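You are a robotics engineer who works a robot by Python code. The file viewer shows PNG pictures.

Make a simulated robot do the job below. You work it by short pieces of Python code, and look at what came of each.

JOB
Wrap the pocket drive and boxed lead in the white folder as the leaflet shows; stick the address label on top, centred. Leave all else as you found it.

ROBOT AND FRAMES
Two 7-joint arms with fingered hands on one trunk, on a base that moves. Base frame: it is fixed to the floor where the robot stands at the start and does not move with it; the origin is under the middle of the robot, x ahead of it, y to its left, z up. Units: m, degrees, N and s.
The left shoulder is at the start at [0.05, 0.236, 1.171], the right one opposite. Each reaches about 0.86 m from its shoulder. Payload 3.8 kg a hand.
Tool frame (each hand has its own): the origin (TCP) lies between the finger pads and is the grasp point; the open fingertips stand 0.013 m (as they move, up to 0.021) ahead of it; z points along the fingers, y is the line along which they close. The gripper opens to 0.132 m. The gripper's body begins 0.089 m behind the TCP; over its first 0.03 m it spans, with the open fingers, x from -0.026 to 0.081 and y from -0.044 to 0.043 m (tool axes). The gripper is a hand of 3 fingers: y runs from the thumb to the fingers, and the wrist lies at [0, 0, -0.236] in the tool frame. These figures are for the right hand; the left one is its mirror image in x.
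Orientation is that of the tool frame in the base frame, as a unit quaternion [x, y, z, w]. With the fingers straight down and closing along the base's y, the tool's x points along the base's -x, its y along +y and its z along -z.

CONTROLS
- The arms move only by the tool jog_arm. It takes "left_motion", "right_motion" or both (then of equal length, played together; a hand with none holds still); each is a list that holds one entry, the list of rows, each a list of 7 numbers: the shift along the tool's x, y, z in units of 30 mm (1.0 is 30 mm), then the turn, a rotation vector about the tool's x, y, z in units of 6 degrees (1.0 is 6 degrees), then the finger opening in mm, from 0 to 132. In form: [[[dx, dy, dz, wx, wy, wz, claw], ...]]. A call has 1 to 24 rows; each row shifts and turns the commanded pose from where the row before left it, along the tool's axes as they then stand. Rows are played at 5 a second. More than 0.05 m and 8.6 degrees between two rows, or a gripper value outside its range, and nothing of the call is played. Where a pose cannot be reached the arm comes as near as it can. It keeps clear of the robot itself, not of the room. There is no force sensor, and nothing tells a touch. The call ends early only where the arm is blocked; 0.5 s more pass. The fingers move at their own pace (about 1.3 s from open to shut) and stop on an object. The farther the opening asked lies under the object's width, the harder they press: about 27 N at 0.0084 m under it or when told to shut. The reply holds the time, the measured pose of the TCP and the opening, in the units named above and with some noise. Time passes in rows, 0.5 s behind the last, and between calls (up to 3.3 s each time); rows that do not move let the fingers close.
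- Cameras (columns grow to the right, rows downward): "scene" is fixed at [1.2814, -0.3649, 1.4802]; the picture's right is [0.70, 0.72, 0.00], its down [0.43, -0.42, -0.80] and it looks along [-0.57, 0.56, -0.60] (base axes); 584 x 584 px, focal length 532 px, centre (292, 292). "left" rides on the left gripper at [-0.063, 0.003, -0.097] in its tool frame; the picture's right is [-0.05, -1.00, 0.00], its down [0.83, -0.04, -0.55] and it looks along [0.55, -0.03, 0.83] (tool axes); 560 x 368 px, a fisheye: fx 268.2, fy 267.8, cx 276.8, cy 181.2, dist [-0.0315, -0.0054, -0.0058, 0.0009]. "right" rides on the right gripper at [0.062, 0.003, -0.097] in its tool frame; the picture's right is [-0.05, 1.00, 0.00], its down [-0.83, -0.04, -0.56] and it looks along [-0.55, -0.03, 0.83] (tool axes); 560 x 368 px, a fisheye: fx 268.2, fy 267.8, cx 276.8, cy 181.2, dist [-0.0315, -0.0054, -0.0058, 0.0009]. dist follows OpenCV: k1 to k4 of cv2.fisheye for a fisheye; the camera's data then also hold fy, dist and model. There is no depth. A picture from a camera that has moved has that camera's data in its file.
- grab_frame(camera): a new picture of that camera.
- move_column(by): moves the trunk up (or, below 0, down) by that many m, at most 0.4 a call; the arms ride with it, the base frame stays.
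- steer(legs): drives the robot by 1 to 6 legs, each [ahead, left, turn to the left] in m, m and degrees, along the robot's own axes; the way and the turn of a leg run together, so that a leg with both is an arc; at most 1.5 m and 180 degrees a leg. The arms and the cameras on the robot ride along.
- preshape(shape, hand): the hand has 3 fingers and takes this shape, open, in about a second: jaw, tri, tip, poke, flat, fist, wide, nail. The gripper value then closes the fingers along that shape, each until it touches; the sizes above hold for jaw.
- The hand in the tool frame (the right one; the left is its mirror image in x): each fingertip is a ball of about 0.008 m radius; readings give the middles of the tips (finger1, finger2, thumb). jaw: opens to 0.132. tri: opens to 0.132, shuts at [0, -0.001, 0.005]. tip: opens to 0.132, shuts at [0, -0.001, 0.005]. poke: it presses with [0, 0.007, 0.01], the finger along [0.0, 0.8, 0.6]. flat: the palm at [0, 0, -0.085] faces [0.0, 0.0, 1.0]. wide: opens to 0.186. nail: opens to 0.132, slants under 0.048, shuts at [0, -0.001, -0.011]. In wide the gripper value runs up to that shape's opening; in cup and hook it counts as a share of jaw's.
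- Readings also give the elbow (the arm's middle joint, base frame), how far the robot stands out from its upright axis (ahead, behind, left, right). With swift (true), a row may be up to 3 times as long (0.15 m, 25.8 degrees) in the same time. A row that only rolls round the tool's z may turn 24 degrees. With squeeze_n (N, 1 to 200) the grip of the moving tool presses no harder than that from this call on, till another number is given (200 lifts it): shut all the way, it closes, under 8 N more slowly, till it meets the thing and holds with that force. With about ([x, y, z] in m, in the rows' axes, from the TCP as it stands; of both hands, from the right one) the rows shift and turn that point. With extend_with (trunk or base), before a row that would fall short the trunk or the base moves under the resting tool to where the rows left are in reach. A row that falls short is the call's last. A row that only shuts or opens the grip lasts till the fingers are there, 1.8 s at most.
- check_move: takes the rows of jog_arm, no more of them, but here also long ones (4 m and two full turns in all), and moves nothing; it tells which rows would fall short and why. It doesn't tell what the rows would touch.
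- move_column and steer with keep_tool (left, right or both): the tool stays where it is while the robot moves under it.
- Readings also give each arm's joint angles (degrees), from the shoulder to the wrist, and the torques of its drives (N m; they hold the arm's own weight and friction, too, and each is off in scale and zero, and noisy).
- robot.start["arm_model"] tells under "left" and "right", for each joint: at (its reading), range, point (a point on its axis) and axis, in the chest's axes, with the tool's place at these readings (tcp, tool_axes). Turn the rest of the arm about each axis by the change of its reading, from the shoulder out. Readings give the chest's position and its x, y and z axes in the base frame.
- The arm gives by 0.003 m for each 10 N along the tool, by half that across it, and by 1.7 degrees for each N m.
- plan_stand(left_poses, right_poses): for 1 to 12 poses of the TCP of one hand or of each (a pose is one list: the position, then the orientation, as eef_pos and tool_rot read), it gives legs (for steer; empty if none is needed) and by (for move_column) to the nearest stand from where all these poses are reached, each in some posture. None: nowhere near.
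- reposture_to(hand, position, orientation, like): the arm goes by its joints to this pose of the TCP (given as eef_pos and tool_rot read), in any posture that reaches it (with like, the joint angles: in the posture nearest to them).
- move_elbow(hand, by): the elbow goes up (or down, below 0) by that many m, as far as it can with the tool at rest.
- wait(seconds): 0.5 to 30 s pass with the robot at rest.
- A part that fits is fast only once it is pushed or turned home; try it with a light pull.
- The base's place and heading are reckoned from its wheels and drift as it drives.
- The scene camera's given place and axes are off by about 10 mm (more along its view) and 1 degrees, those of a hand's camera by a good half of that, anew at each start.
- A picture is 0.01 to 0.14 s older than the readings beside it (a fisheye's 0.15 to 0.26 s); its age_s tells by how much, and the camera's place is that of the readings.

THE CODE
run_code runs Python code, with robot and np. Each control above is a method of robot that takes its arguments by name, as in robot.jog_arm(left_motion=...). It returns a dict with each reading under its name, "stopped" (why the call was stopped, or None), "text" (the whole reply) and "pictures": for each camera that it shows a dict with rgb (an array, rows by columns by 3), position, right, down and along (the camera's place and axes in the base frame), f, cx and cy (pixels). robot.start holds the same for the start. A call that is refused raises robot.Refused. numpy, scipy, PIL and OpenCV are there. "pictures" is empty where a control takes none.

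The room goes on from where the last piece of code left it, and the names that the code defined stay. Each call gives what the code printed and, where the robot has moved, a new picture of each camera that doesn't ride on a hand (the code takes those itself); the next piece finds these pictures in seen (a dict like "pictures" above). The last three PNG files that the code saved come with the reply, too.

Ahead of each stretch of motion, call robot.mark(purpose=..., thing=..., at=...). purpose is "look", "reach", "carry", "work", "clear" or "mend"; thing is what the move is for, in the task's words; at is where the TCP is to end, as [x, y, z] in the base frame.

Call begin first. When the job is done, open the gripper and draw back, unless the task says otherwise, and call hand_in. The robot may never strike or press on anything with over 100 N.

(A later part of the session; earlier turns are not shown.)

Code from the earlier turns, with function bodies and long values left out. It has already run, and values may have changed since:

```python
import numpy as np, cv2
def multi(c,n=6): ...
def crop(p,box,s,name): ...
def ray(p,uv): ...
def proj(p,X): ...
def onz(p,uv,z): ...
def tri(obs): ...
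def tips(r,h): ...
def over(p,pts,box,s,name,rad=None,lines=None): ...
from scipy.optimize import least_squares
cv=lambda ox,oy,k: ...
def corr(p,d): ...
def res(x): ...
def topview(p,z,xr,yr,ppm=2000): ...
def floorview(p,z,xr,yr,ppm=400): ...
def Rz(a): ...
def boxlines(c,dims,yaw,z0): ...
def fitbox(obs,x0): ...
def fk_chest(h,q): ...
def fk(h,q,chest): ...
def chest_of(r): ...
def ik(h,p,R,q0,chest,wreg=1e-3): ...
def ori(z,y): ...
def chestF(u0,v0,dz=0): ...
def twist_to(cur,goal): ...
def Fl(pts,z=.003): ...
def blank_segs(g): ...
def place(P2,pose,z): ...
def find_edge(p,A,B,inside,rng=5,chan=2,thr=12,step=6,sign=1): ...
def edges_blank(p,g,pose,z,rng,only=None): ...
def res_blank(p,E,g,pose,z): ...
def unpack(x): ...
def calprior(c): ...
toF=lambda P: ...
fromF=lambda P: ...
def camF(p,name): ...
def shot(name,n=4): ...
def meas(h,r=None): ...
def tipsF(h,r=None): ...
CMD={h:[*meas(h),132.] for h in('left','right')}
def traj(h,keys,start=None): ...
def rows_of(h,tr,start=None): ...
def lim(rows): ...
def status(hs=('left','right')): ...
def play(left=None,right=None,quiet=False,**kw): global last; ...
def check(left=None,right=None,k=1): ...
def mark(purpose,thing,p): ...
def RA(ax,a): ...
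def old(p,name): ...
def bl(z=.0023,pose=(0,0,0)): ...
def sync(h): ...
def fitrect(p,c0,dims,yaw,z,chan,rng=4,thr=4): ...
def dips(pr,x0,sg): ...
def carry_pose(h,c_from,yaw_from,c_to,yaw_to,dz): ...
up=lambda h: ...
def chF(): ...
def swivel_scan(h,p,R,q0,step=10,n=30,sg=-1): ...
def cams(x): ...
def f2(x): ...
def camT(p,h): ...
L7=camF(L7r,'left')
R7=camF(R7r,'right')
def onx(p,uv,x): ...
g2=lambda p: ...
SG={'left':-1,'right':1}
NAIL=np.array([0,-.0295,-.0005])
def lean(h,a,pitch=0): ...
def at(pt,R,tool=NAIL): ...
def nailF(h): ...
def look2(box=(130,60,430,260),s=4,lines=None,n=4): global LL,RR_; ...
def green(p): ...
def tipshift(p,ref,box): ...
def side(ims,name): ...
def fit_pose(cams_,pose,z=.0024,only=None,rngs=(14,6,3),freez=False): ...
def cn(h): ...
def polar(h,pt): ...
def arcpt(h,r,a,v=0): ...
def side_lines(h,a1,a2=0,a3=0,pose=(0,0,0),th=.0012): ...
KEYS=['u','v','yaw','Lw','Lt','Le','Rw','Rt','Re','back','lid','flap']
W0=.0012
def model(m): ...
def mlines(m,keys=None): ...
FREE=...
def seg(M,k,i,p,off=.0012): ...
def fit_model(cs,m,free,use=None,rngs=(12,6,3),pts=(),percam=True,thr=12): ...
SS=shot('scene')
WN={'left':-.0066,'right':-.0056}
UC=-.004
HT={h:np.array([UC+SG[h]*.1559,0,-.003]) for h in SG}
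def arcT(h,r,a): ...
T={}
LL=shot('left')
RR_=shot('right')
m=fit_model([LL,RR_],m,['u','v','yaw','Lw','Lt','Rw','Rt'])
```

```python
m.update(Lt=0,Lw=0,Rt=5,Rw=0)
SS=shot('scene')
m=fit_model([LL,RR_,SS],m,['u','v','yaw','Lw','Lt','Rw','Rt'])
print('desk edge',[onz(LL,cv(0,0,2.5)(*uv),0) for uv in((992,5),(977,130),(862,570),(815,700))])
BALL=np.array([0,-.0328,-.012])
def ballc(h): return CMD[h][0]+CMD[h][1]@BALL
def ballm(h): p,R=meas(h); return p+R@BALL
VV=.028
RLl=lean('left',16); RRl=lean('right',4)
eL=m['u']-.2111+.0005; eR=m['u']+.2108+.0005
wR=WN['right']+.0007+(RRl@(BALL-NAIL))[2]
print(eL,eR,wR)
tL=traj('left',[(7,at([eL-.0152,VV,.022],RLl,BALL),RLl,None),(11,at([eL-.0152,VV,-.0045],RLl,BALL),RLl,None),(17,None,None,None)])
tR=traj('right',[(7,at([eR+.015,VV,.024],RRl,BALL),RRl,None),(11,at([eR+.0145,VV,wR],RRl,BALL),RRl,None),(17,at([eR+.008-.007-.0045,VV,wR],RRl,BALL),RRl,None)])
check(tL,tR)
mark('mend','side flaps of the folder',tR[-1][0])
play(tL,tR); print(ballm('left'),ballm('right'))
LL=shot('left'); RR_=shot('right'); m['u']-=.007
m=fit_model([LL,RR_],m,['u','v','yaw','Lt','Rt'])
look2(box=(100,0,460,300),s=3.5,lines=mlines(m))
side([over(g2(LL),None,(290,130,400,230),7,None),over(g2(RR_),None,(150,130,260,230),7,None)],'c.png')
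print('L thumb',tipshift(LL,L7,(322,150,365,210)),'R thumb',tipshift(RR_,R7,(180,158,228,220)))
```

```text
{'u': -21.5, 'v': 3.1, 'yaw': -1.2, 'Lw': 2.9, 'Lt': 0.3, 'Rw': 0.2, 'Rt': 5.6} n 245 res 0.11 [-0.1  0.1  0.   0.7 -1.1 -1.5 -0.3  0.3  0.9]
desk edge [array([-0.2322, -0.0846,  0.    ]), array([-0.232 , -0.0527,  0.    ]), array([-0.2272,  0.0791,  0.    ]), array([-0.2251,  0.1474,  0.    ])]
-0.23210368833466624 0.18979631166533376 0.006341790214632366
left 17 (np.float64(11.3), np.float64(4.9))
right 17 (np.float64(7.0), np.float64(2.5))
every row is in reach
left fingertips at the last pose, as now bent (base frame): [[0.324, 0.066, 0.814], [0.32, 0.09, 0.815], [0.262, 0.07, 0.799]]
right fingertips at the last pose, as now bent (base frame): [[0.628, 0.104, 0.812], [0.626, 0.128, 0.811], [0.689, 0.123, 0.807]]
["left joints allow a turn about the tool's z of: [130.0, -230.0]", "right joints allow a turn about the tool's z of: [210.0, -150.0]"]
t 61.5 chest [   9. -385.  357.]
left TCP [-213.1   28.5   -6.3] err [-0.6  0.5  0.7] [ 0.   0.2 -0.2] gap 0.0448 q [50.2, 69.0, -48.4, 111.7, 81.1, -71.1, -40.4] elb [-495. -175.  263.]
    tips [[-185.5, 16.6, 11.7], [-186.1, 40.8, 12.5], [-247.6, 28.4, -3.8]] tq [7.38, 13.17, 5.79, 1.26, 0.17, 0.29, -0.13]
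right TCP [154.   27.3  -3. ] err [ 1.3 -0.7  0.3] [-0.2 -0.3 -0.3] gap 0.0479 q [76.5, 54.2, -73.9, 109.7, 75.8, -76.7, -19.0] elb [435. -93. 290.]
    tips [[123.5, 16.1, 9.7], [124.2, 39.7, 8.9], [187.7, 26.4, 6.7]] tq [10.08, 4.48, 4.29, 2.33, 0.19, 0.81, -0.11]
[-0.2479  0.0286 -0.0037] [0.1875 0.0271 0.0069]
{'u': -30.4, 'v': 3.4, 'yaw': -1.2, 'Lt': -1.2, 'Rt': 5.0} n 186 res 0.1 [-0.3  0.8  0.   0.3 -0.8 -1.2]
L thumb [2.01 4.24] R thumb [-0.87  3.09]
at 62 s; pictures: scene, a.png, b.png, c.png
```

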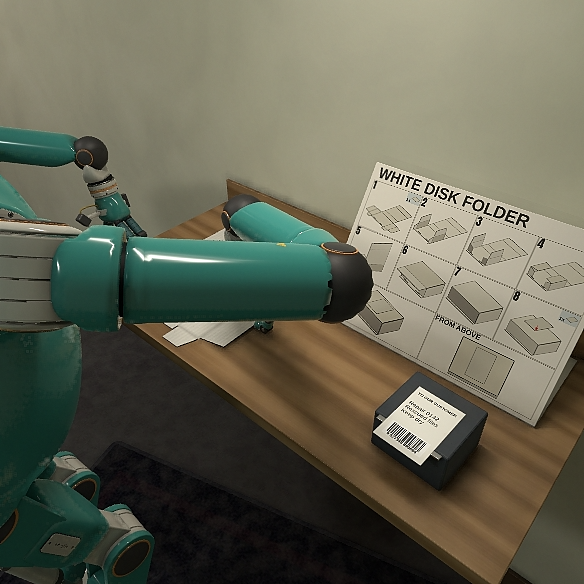

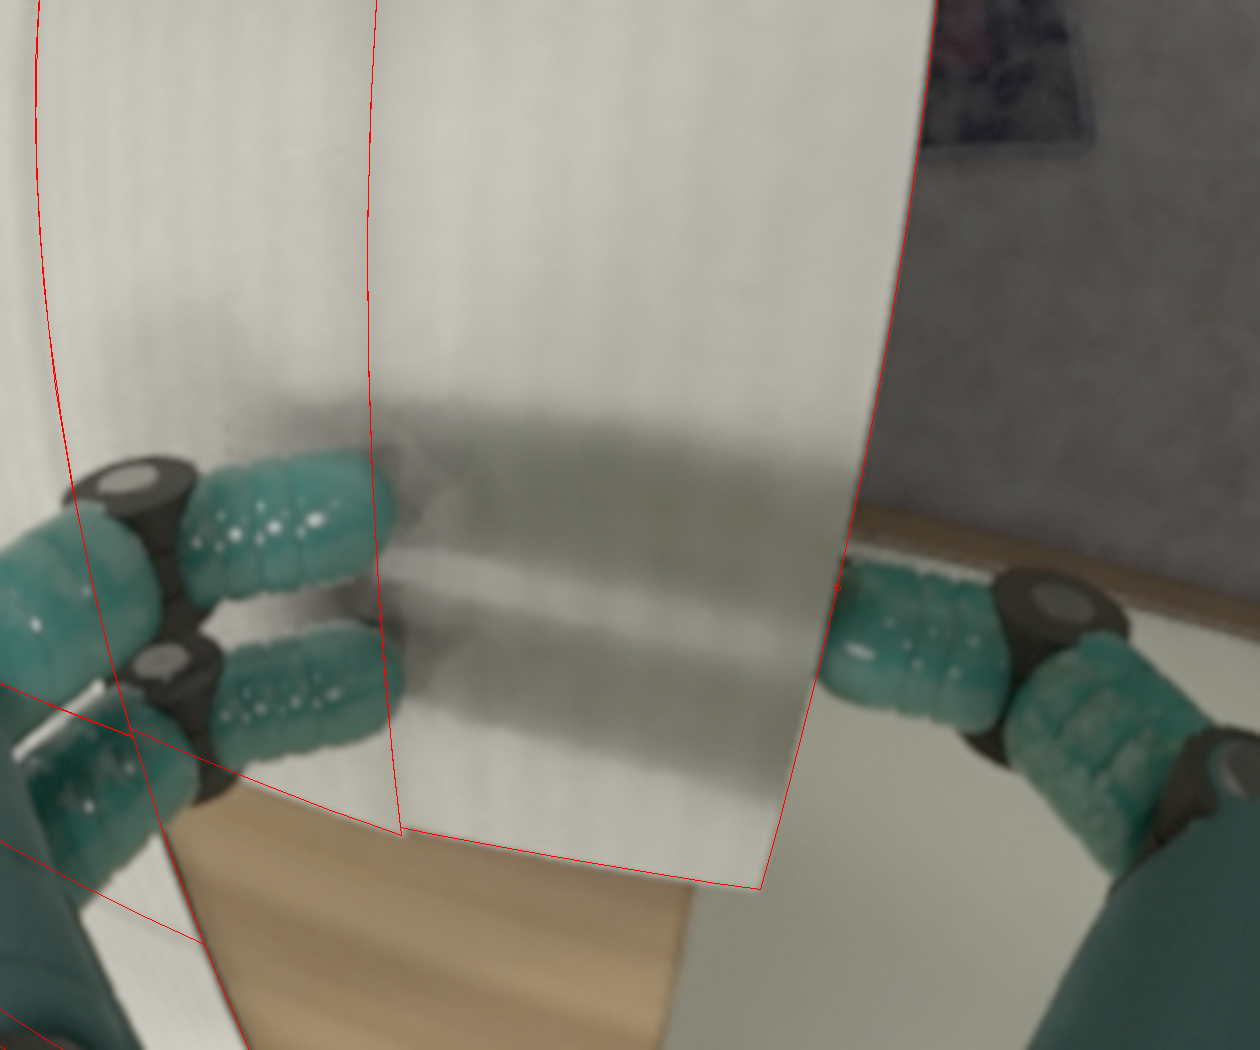

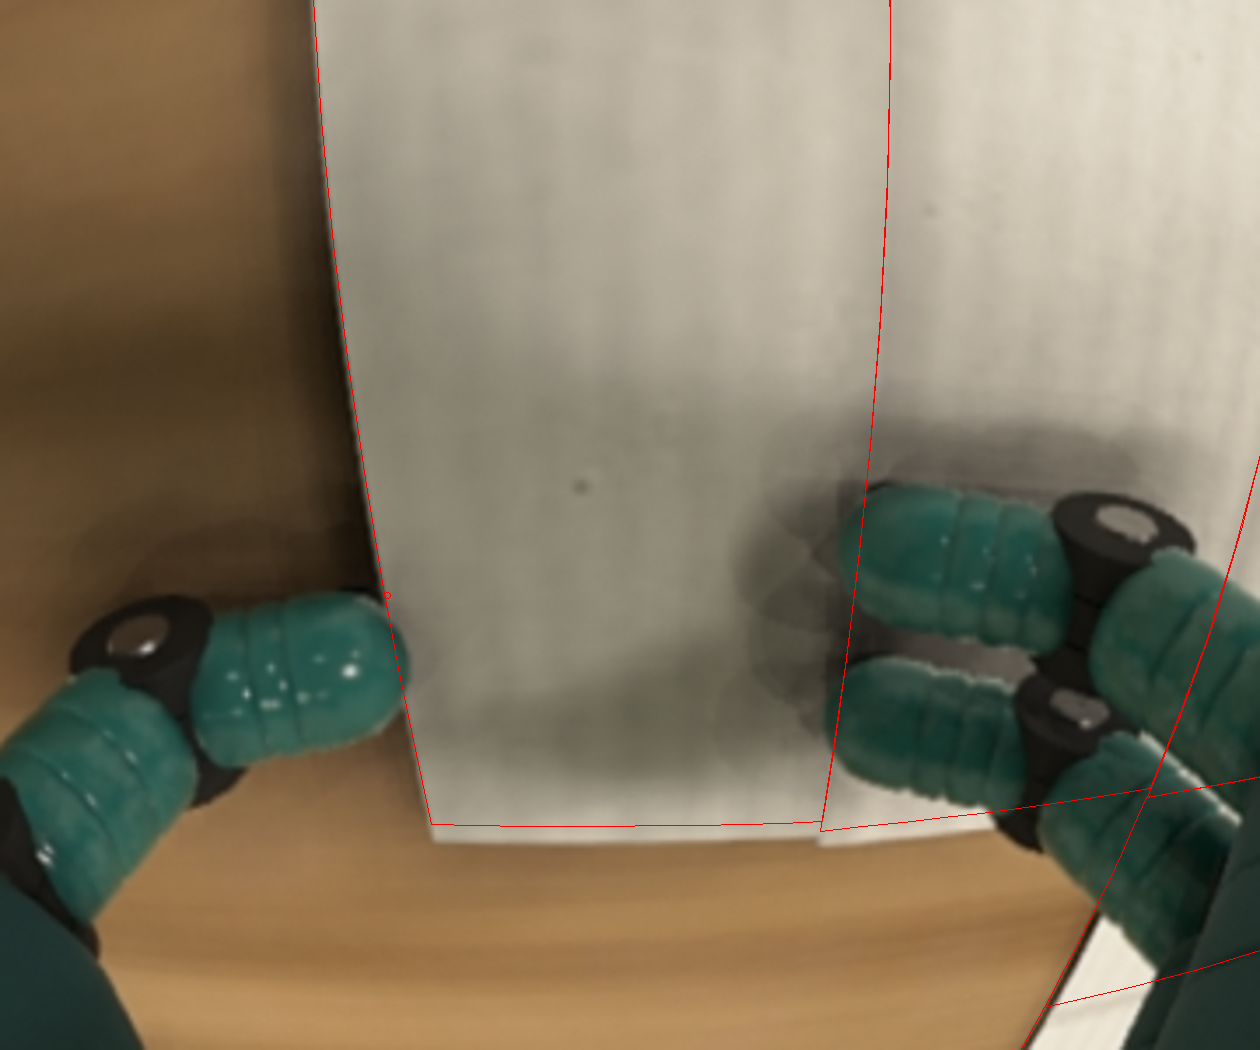

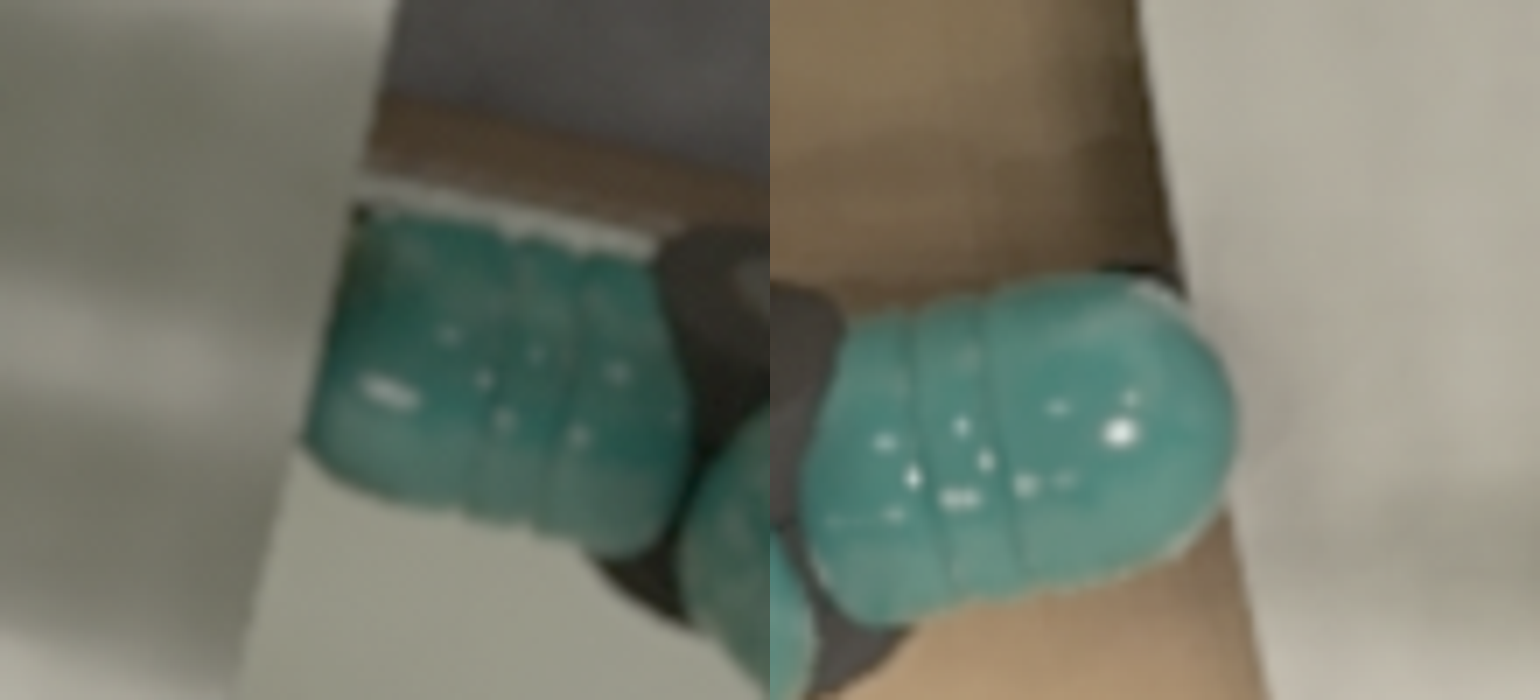

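```python
UC=-.030; HG={h:np.array([UC+SG[h]*.0967,0,-.0007]) for h in SG}
CP={h:BALL+.008*np.array([0,np.cos(np.radians(a)),-np.sin(np.radians(a))]) for h,a in(('left',12),('right',-19))}
T={}
rows_=[2,4,6,8,10,12,14,16]; th=[4,9,15,22,30,38,46,52]
LN={'left':[16,16,17,19,22,26,30,33],'right':[8,17,27,36,42,45,46,46]}
DR={'left':[.001,.0017,.0021,.0025,.003,.0035,.004,.005],'right':[.0005,.001,.0013,.0017,.002,.0025,.003,.004]}
for h in SG:
    r0,a0=polar(h,CMD[h][0]+CMD[h][1]@CP[h]); print(h,r0,a0)
    T[h]=traj(h,[(i,at(arcpt(h,r0-dr,a+a0*max(0,1-a/40),VV),lean(h,l),CP[h]),lean(h,l),None) for i,a,l,dr in zip(rows_,th,LN[h],DR[h])])
check(T['left'],T['right'])
mark('work','side flaps of the folder',T['right'][-1][0])
play(T['left'],T['right'])
LL=shot('left'); RR_=shot('right'); m.update(Lt=10,Rt=15,Lw=50,Rw=48)
look2(box=(0,0,560,368),s=2.5,lines=mlines(m))
```

```text
left 0.11354011620580587 -0.022318534683043737
right 0.11197930667765597 2.544439676801902
left 16 (np.float64(8.8), np.float64(2.1))
right 16 (np.float64(8.3), np.float64(5.0))
every row is in reach
left fingertips at the last pose, as now bent (base frame): [[0.364, 0.071, 0.915], [0.361, 0.095, 0.916], [0.309, 0.076, 0.883]]
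right fingertips at the last pose, as now bent (base frame): [[0.601, 0.101, 0.928], [0.599, 0.125, 0.928], [0.645, 0.118, 0.882]]
["left joints allow a turn about the tool's z of: [120.0, -220.0]", "right joints allow a turn about the tool's z of: [260.0, -120.0]"]
t 65.2 chest [   9. -385.  358.]
left TCP [-165.8   31.1   88.5] err [-0.6  3.1  1.5] [ 0.1 -0.  -0. ] gap 0.0441 q [48.8, 72.4, -37.1, 114.8, 99.5, -67.0, -44.5] elb [-503. -183.  284.]
    tips [[-144.7, 19.2, 113.9], [-145.7, 43.4, 114.5], [-198.6, 31.4, 80.1]] tq [7.97, 11.65, 5.62, 0.85, 0.37, 0.37, -0.09]
right TCP [109.8  29.   94.8] err [ 0.9  1.  -1.2] [-0.3 -0.1 -0.1] gap 0.0483 q [61.8, 68.0, -55.4, 112.5, 108.6, -50.0, -47.9] elb [ 504. -163.  294.]
    tips [[95.7, 17.8, 124.7], [95.7, 41.4, 123.7], [139.5, 27.9, 79.6]] tq [8.64, 6.8, 4.95, 1.87, 0.47, 0.8, -0.15]
at 65 s; pictures: scene, a.png, b.png
```

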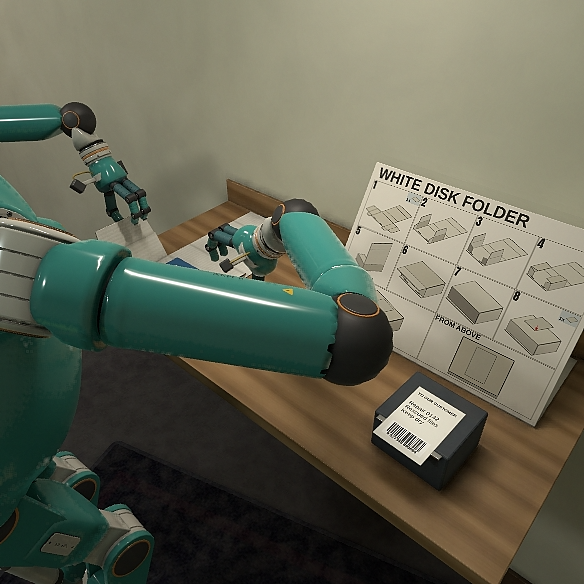

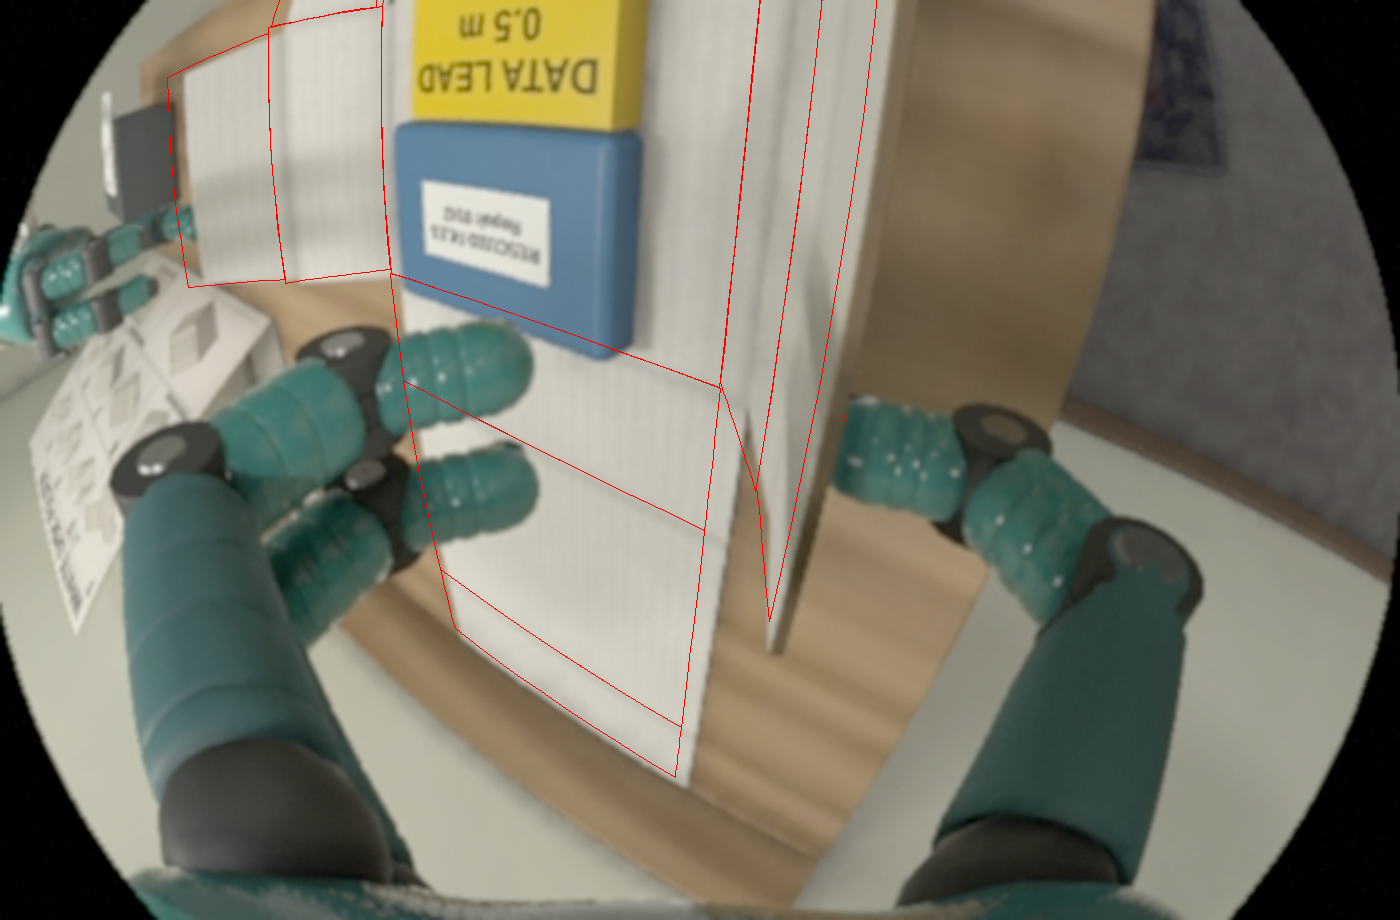

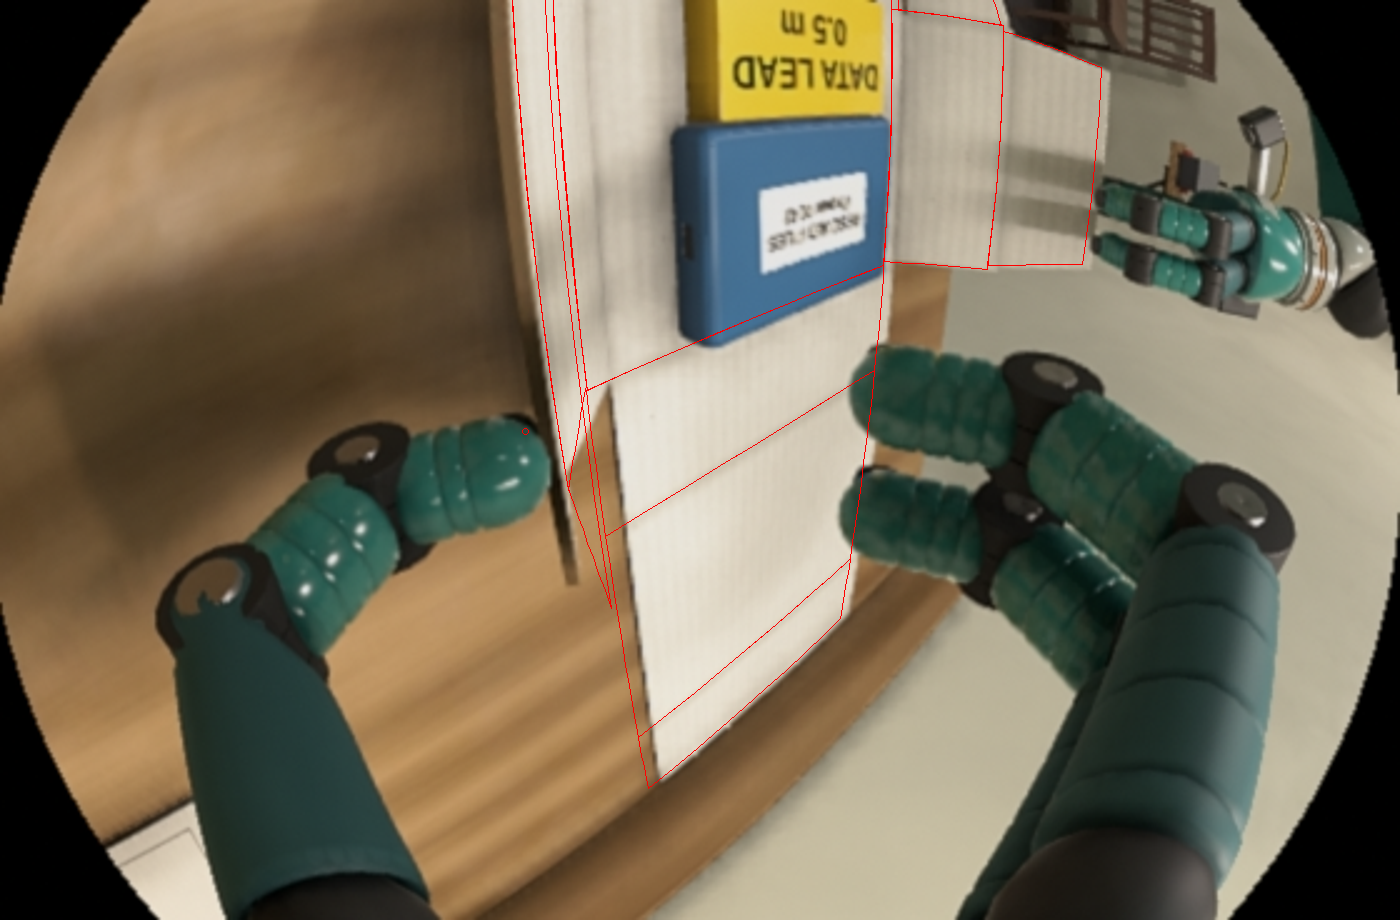

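```python
k25=cv(0,0,2.5)
m.update(u=-.037)
pts=[(0,'Lt',2,k25(776,652)),(1,'Rt',2,k25(571,583)),(0,'Rt',1,k25(185,73)),(1,'Lt',1,k25(1110,72)),(1,'Lt',2,k25(1092,268)),(0,'Rt',2,k25(202,283)),(0,'Rw',2,k25(290,283)),(1,'Lw',2,k25(995,271)),(1,'Rw',1,k25(611,385))]
m=fit_model([LL,RR_],m,['u','v','yaw','Lw','Lt','Rw','Rt'],use={'back':[1,3],'lid':[1,3],'flap':[1,3]},pts=pts,rngs=(8,4))
look2(box=(0,0,560,368),s=2.5,lines=mlines(m))
def on_panel(m,k,P):
    """(distance along the panel from its hinge, distance outside its mid-plane) of a point"""
    s=-1 if k[0]=='L' else 1; Q=Rz(m['yaw']); p=(np.array(P)-[m['u'],m['v'],0])@Q
    a=np.radians(m[k[0]+'w']); H=np.array([s*.0967,0,W0])
    if k[1]=='t': H=H+.0592*np.array([s*np.cos(a),0,np.sin(a)]); a+=np.radians(m[k[0]+'t'])
    d=p-H; return round((s*d[0]*np.cos(a)+d[2]*np.sin(a))*1000,1),round((s*d[0]*np.sin(a)-d[2]*np.cos(a))*1000,1)
print(on_panel(m,'Lt',ballm('left')),on_panel(m,'Rt',ballm('right')))
# finger joints in the tool frame, right hand
RT=camT(RR_,'right')
for nm,uv,xx in (('thumb dip',(358,450),.0095),('thumb pip',(212,588),.011),('f1 dip',(1053,374),.0205),('f1 pip',(1240,503),.022)): print(nm,onx(RT,k25(*uv),xx)*1000)
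```

```text
{'u': -41.6, 'v': 4.2, 'yaw': -1.5, 'Lw': 55.7, 'Lt': 6.8, 'Rw': 43.4, 'Rt': 8.4} n 106 res 0.17 [ 0.2 -0.  -0.1 -0.2  0.   0.6]
(np.float64(40.4), np.float64(11.5)) (np.float64(55.9), np.float64(10.0))
thumb dip [  9.5    -51.6764 -19.5256]
thumb pip [ 11.     -60.112  -52.8409]
f1 dip [ 20.5     51.5732 -22.246 ]
f1 pip [ 22.      62.714  -54.9582]
at 65 s; pictures: a.png, b.png
```

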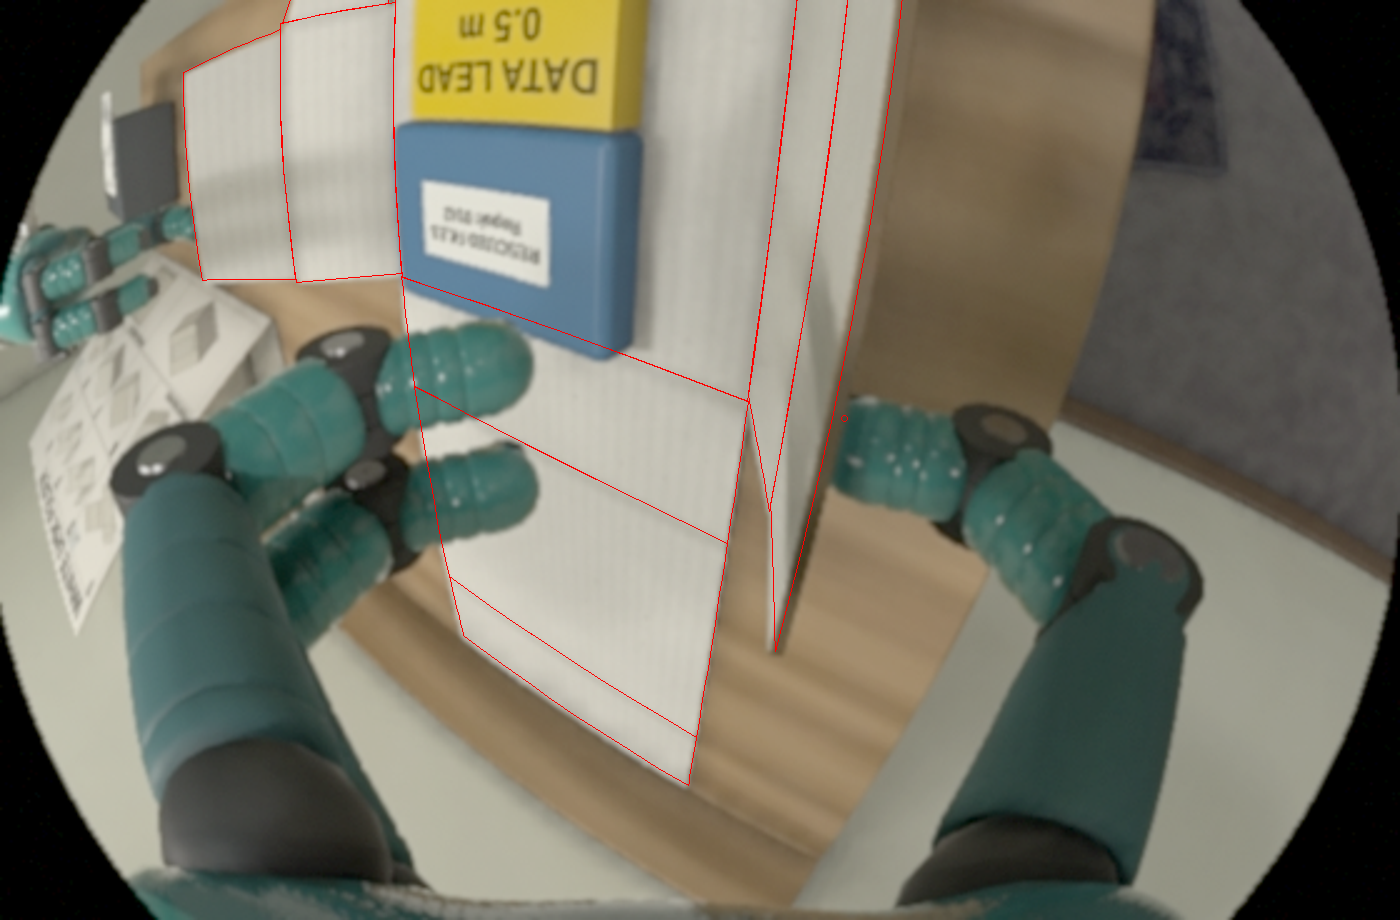

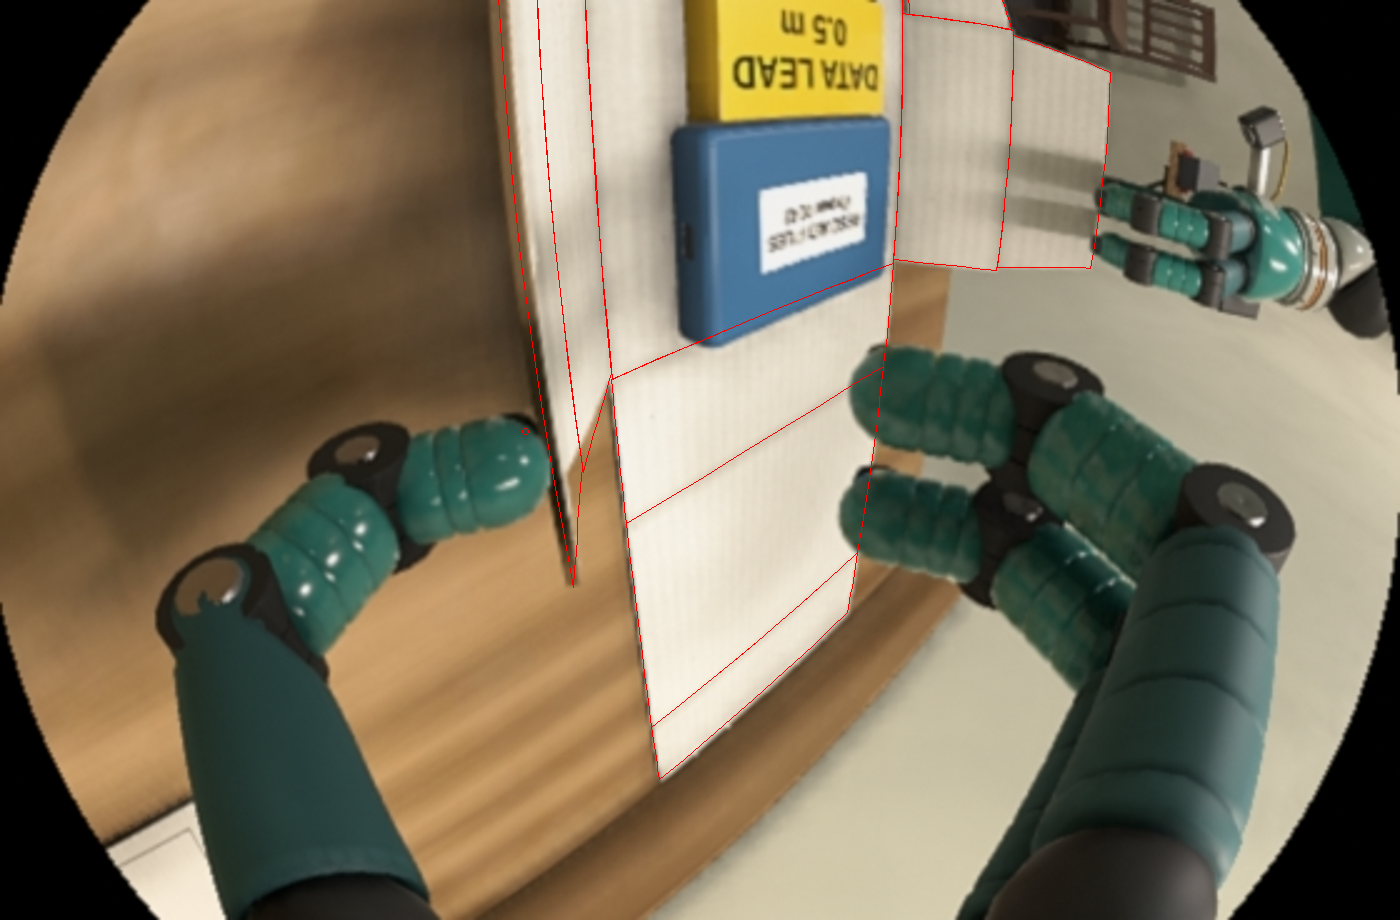

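```python
def ptF(m,p): return np.array(p)@Rz(m['yaw']).T+[m['u'],m['v'],0]
def flap_pt(m,h,aw,kink,r2,off,v):
    s=SG[h]; a=np.radians(aw); b=np.radians(aw+kink)
    return ptF(m,[s*(.0967+.0592*np.cos(a)+r2*np.cos(b)+off*np.sin(b)),v,W0+.0592*np.sin(a)+r2*np.sin(b)-off*np.cos(b)])
OFFS={h:meas(h)[0]-CMD[h][0] for h in SG}; print(OFFS)
T={}; vv=.022
spec={'left':[(2,59,7,.039,35),(5,70,6,.036,41),(8,84,6,.034,47),(11,99,6,.033,51),(14,113,6,.033,52)],
      'right':[(2,50,8,.051,46),(5,65,9,.042,47),(8,82,9,.036,49),(11,98,9,.033,51),(14,113,9,.033,52)]}
for h in SG:
    T[h]=traj(h,[(i,at(flap_pt(m,h,aw,kk,r2,.0108,vv),lean(h,l),BALL)-OFFS[h]*.5,lean(h,l),None) for i,aw,kk,r2,l in spec[h]])
check(T['left'],T['right'])
mark('work','side walls of the folder',T['right'][-1][0])
play(T['left'],T['right'])
m.update(Lw=113,Rw=113,Lt=6,Rt=9)
look2(box=(0,0,560,368),s=2.5,lines=mlines(m))
```

```text
{'left': array([-0.0006,  0.0031,  0.0015]), 'right': array([ 0.0009,  0.001 , -0.0012])}
left 14 (np.float64(8.9), np.float64(2.2))
right 14 (np.float64(10.0), np.float64(0.7))
every row is in reach
left fingertips at the last pose, as now bent (base frame): [[0.441, 0.079, 0.941], [0.438, 0.103, 0.942], [0.401, 0.086, 0.892]]
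right fingertips at the last pose, as now bent (base frame): [[0.491, 0.083, 0.942], [0.488, 0.107, 0.942], [0.528, 0.1, 0.892]]
["left joints allow a turn about the tool's z of: [120.0, -260.0]", "right joints allow a turn about the tool's z of: [250.0, -140.0]"]
t 68.5 chest [   9. -385.  358.]
left TCP [-78.   27.2 107.7] err [0.1 0.7 0.2] [ 0.1  0.2 -0.2] gap 0.0481 q [45.9, 63.6, -35.5, 114.4, 105.0, -56.1, -47.5] elb [-481. -175.  237.]
    tips [[-66.2, 15.3, 138.5], [-67.3, 39.5, 138.8], [-105.4, 27.2, 89.0]] tq [7.25, 11.29, 5.62, 1.67, 0.37, 0.46, -0.08]
right TCP [ -5.1  25.  109. ] err [0.9 1.1 0.5] [-0.2  0.  -0.4] gap 0.0483 q [67.7, 53.9, -59.9, 112.3, 96.7, -43.1, -32.3] elb [ 446. -113.  264.]
    tips [[-15.9, 13.8, 140.2], [-15.9, 37.4, 139.2], [22.8, 24.8, 89.7]] tq [10.11, 5.31, 4.74, 2.92, 0.26, 0.82, -0.09]
at 68 s; pictures: scene, a.png, b.png
```

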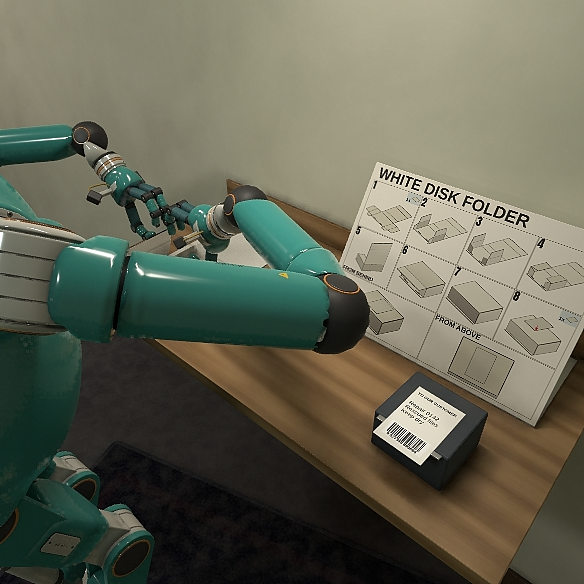

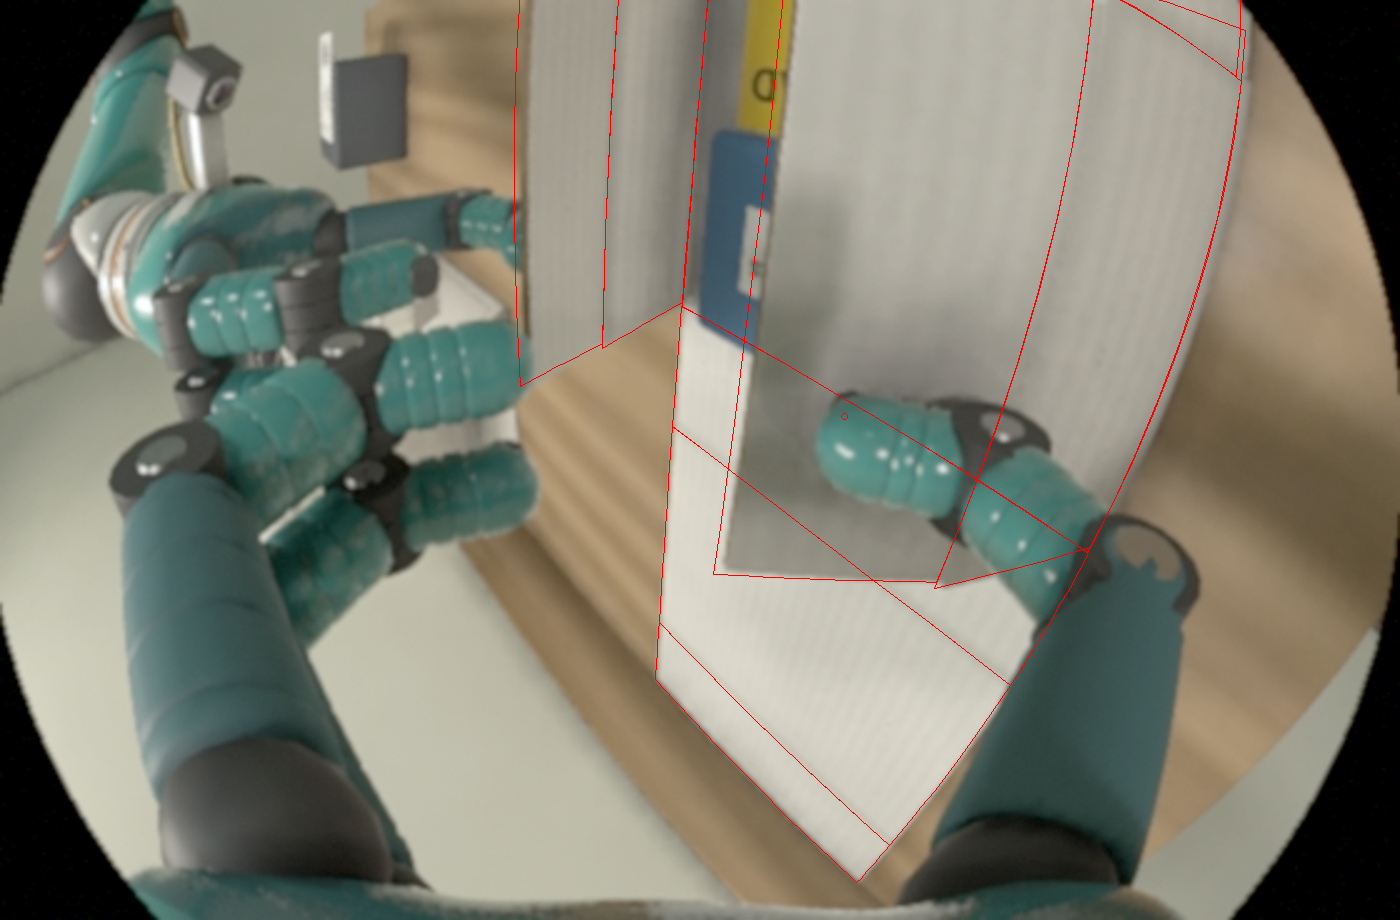

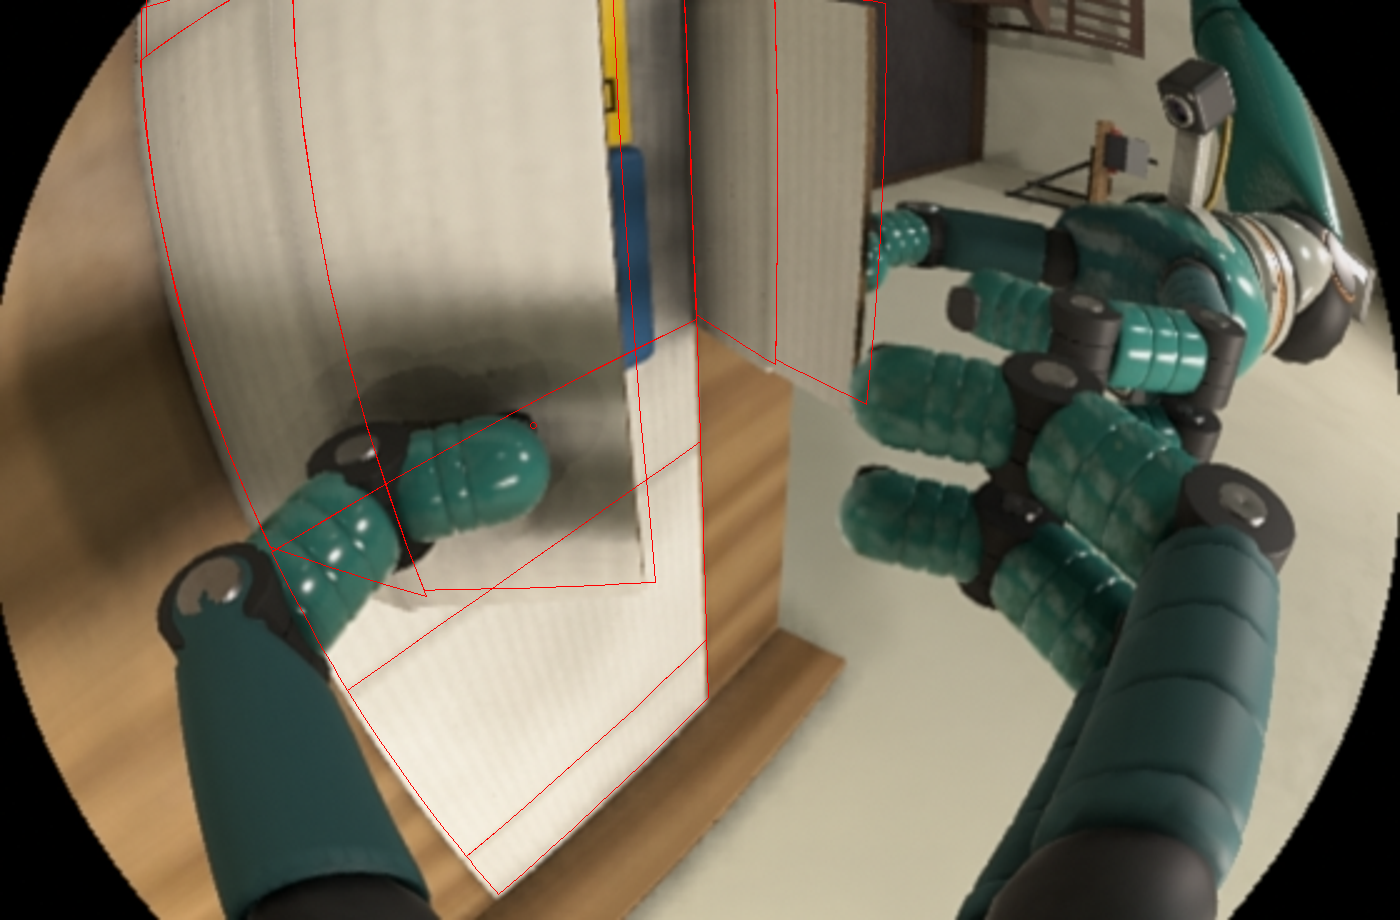

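```python
T={}
for h in SG:
    T[h]=traj(h,[(4,at(flap_pt(m,h,95,4,.033,.0108,vv),lean(h,51),BALL),lean(h,51),None),(9,at(flap_pt(m,h,70,0,.033,.0108,vv-.01),lean(h,48),BALL),lean(h,48),None)])
mark('clear','side walls of the folder',T['right'][-1][0])
play(T['left'],T['right'])
m.update(Lw=90,Rw=90,Lt=0,Rt=5)
look2(box=(0,0,560,368),s=2.5,lines=mlines(m))
```

```text
["left joints allow a turn about the tool's z of: [120.0, -270.0]", "right joints allow a turn about the tool's z of: [260.0, -130.0]"]
t 70.8 chest [   9. -385.  358.]
left TCP [-149.    20.6  101.1] err [-0.2  0.7  0.6] [ 0.  -0.4 -0. ] gap 0.048 q [38.8, 71.5, -29.4, 113.3, 111.5, -59.9, -56.4] elb [-516. -213.  261.]
    tips [[-135.4, 8.7, 131.2], [-136.5, 32.9, 131.5], [-179.9, 20.9, 85.2]] tq [6.61, 15.0, 6.01, 0.83, 0.41, 0.26, -0.15]
right TCP [ 66.1  12.5 101.4] err [-0.  -0.   0.9] [-0.3  0.2 -0.5] gap 0.0483 q [63.4, 64.6, -57.3, 116.6, 102.7, -45.7, -39.4] elb [ 492. -151.  281.]
    tips [[53.2, 1.3, 131.9], [53.3, 24.9, 130.8], [96.1, 12.9, 85.5]] tq [8.72, 7.0, 4.55, 2.04, 0.36, 0.53, -0.12]
at 71 s; pictures: scene, a.png, b.png
```

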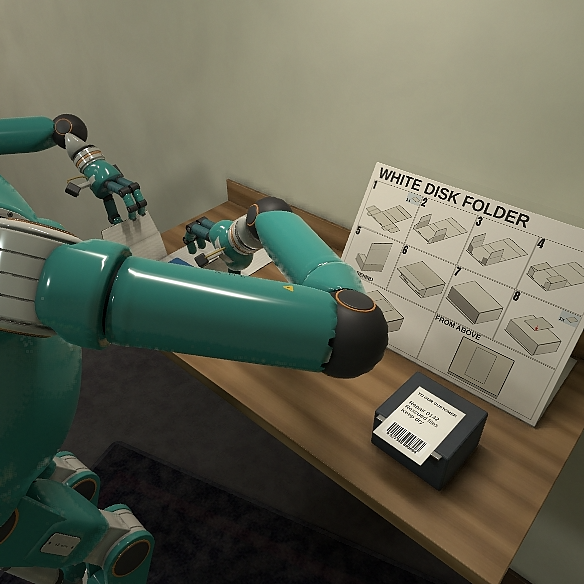

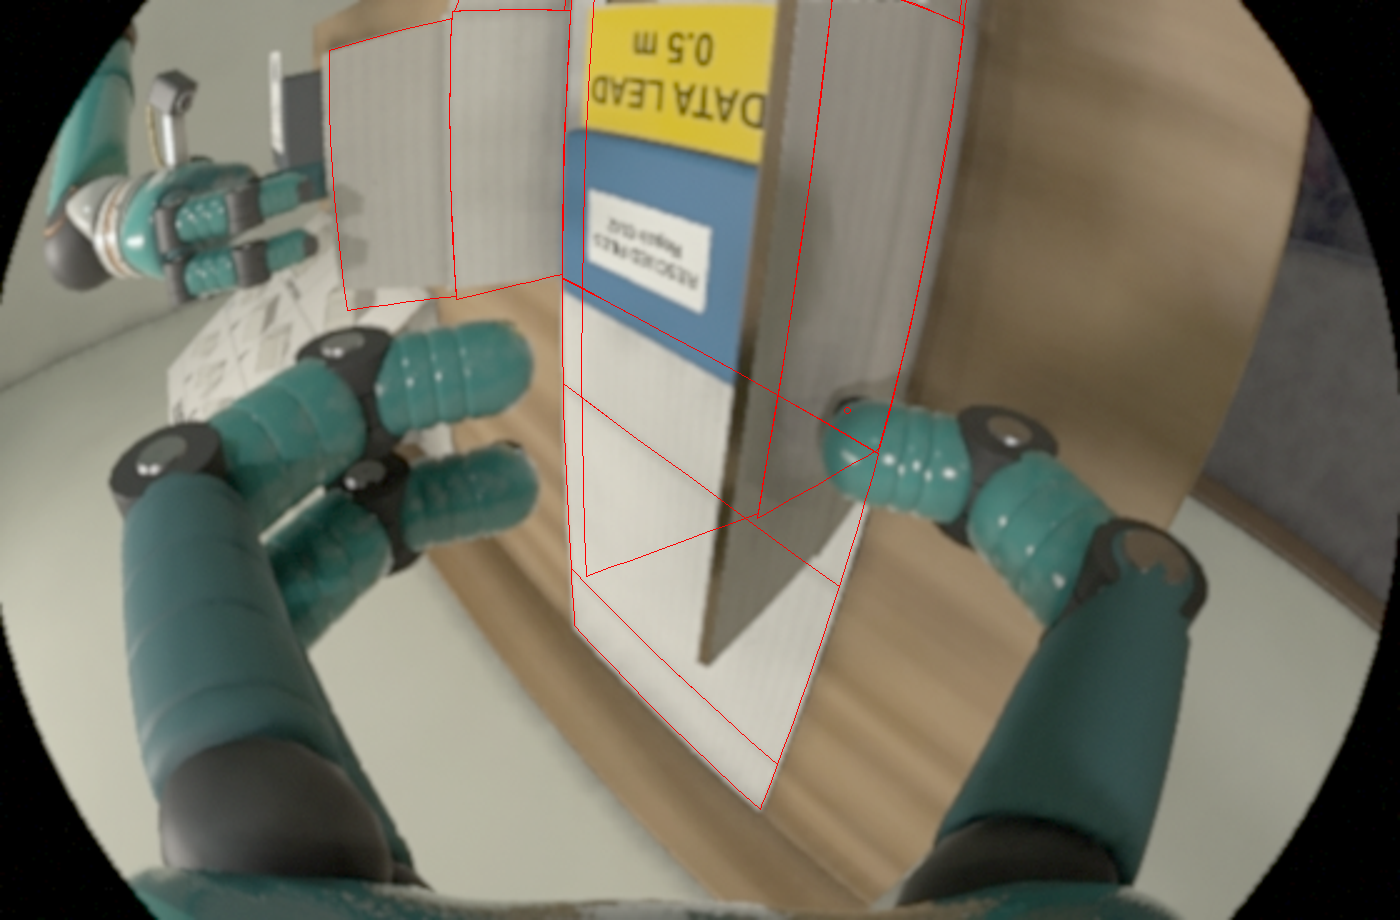

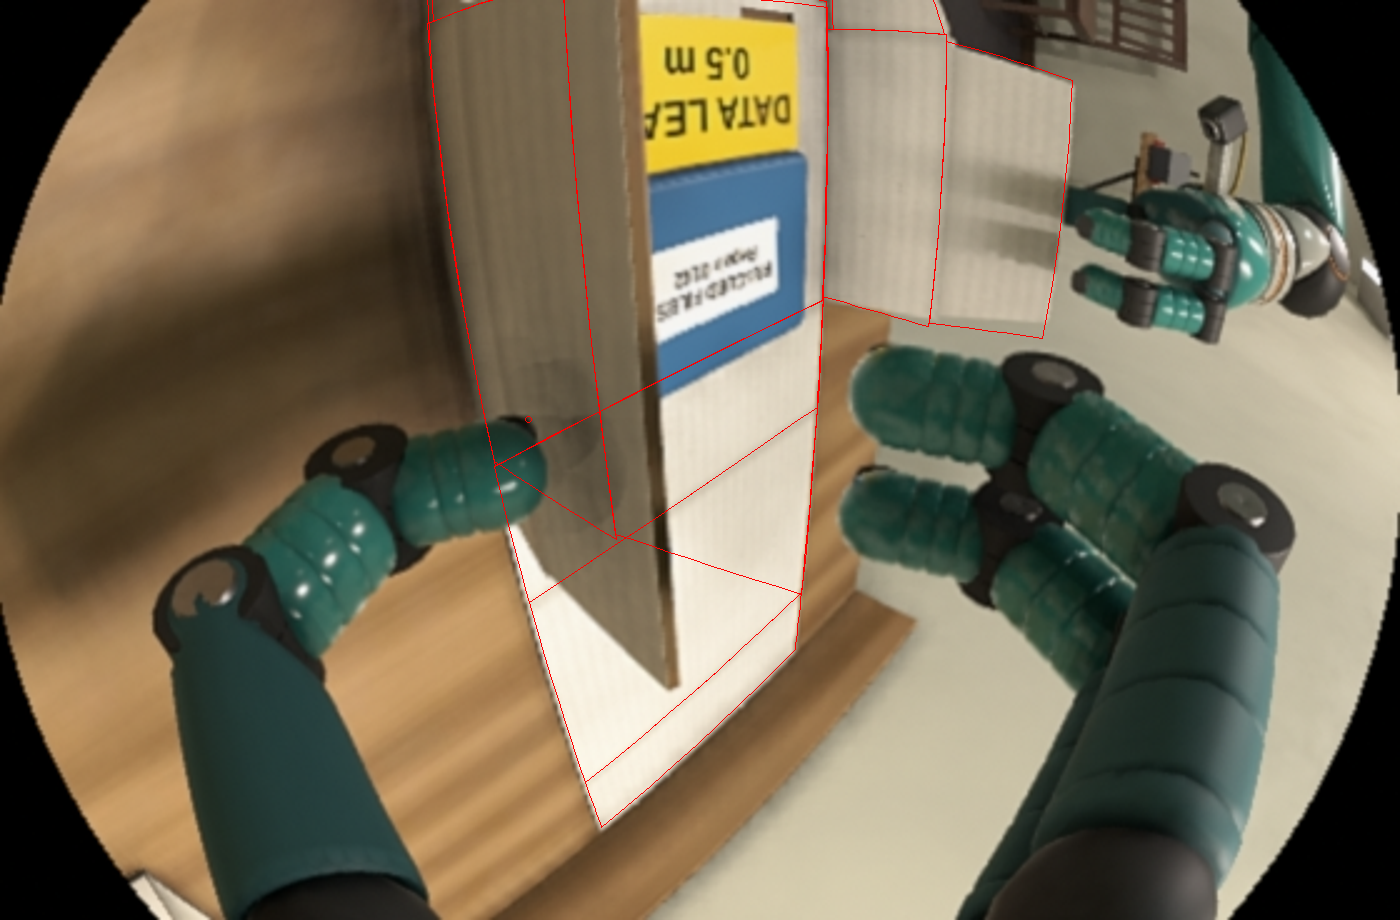

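```python
pts=[(0,'Lt',2,k25(705,663)),(1,'Rt',2,k25(673,688)),(0,'Lw',2,k25(818,556)),(1,'Rw',2,k25(550,577)),(0,'Rt',1,k25(322,52)),(1,'Lt',1,k25(1074,82))]
m.update(Lw=75,Rw=75)
m=fit_model([LL,RR_],m,['u','v','yaw','Lw','Lt','Rw','Rt'],use={'back':[1,3],'lid':[1,3],'flap':[1,3]},pts=pts,rngs=(6,3))
print(on_panel(m,'Lt',ballm('left')),on_panel(m,'Rt',ballm('right')))
look2(box=(0,0,560,368),s=2.5,lines=mlines(m))
side([over(g2(LL),None,(290,130,400,230),7,None),over(g2(RR_),None,(160,130,270,230),7,None)],'c.png')
```

```text
{'u': -41.8, 'v': 4.3, 'yaw': -1.5, 'Lw': 72.3, 'Lt': 3.6, 'Rw': 71.8, 'Rt': 6.9} n 111 res 0.17 [ 1.9  0.2 -0.2 -1.9 -0.2  0.3]
(np.float64(31.8), np.float64(16.4)) (np.float64(31.5), np.float64(17.4))
at 71 s; pictures: a.png, b.png, c.png
```

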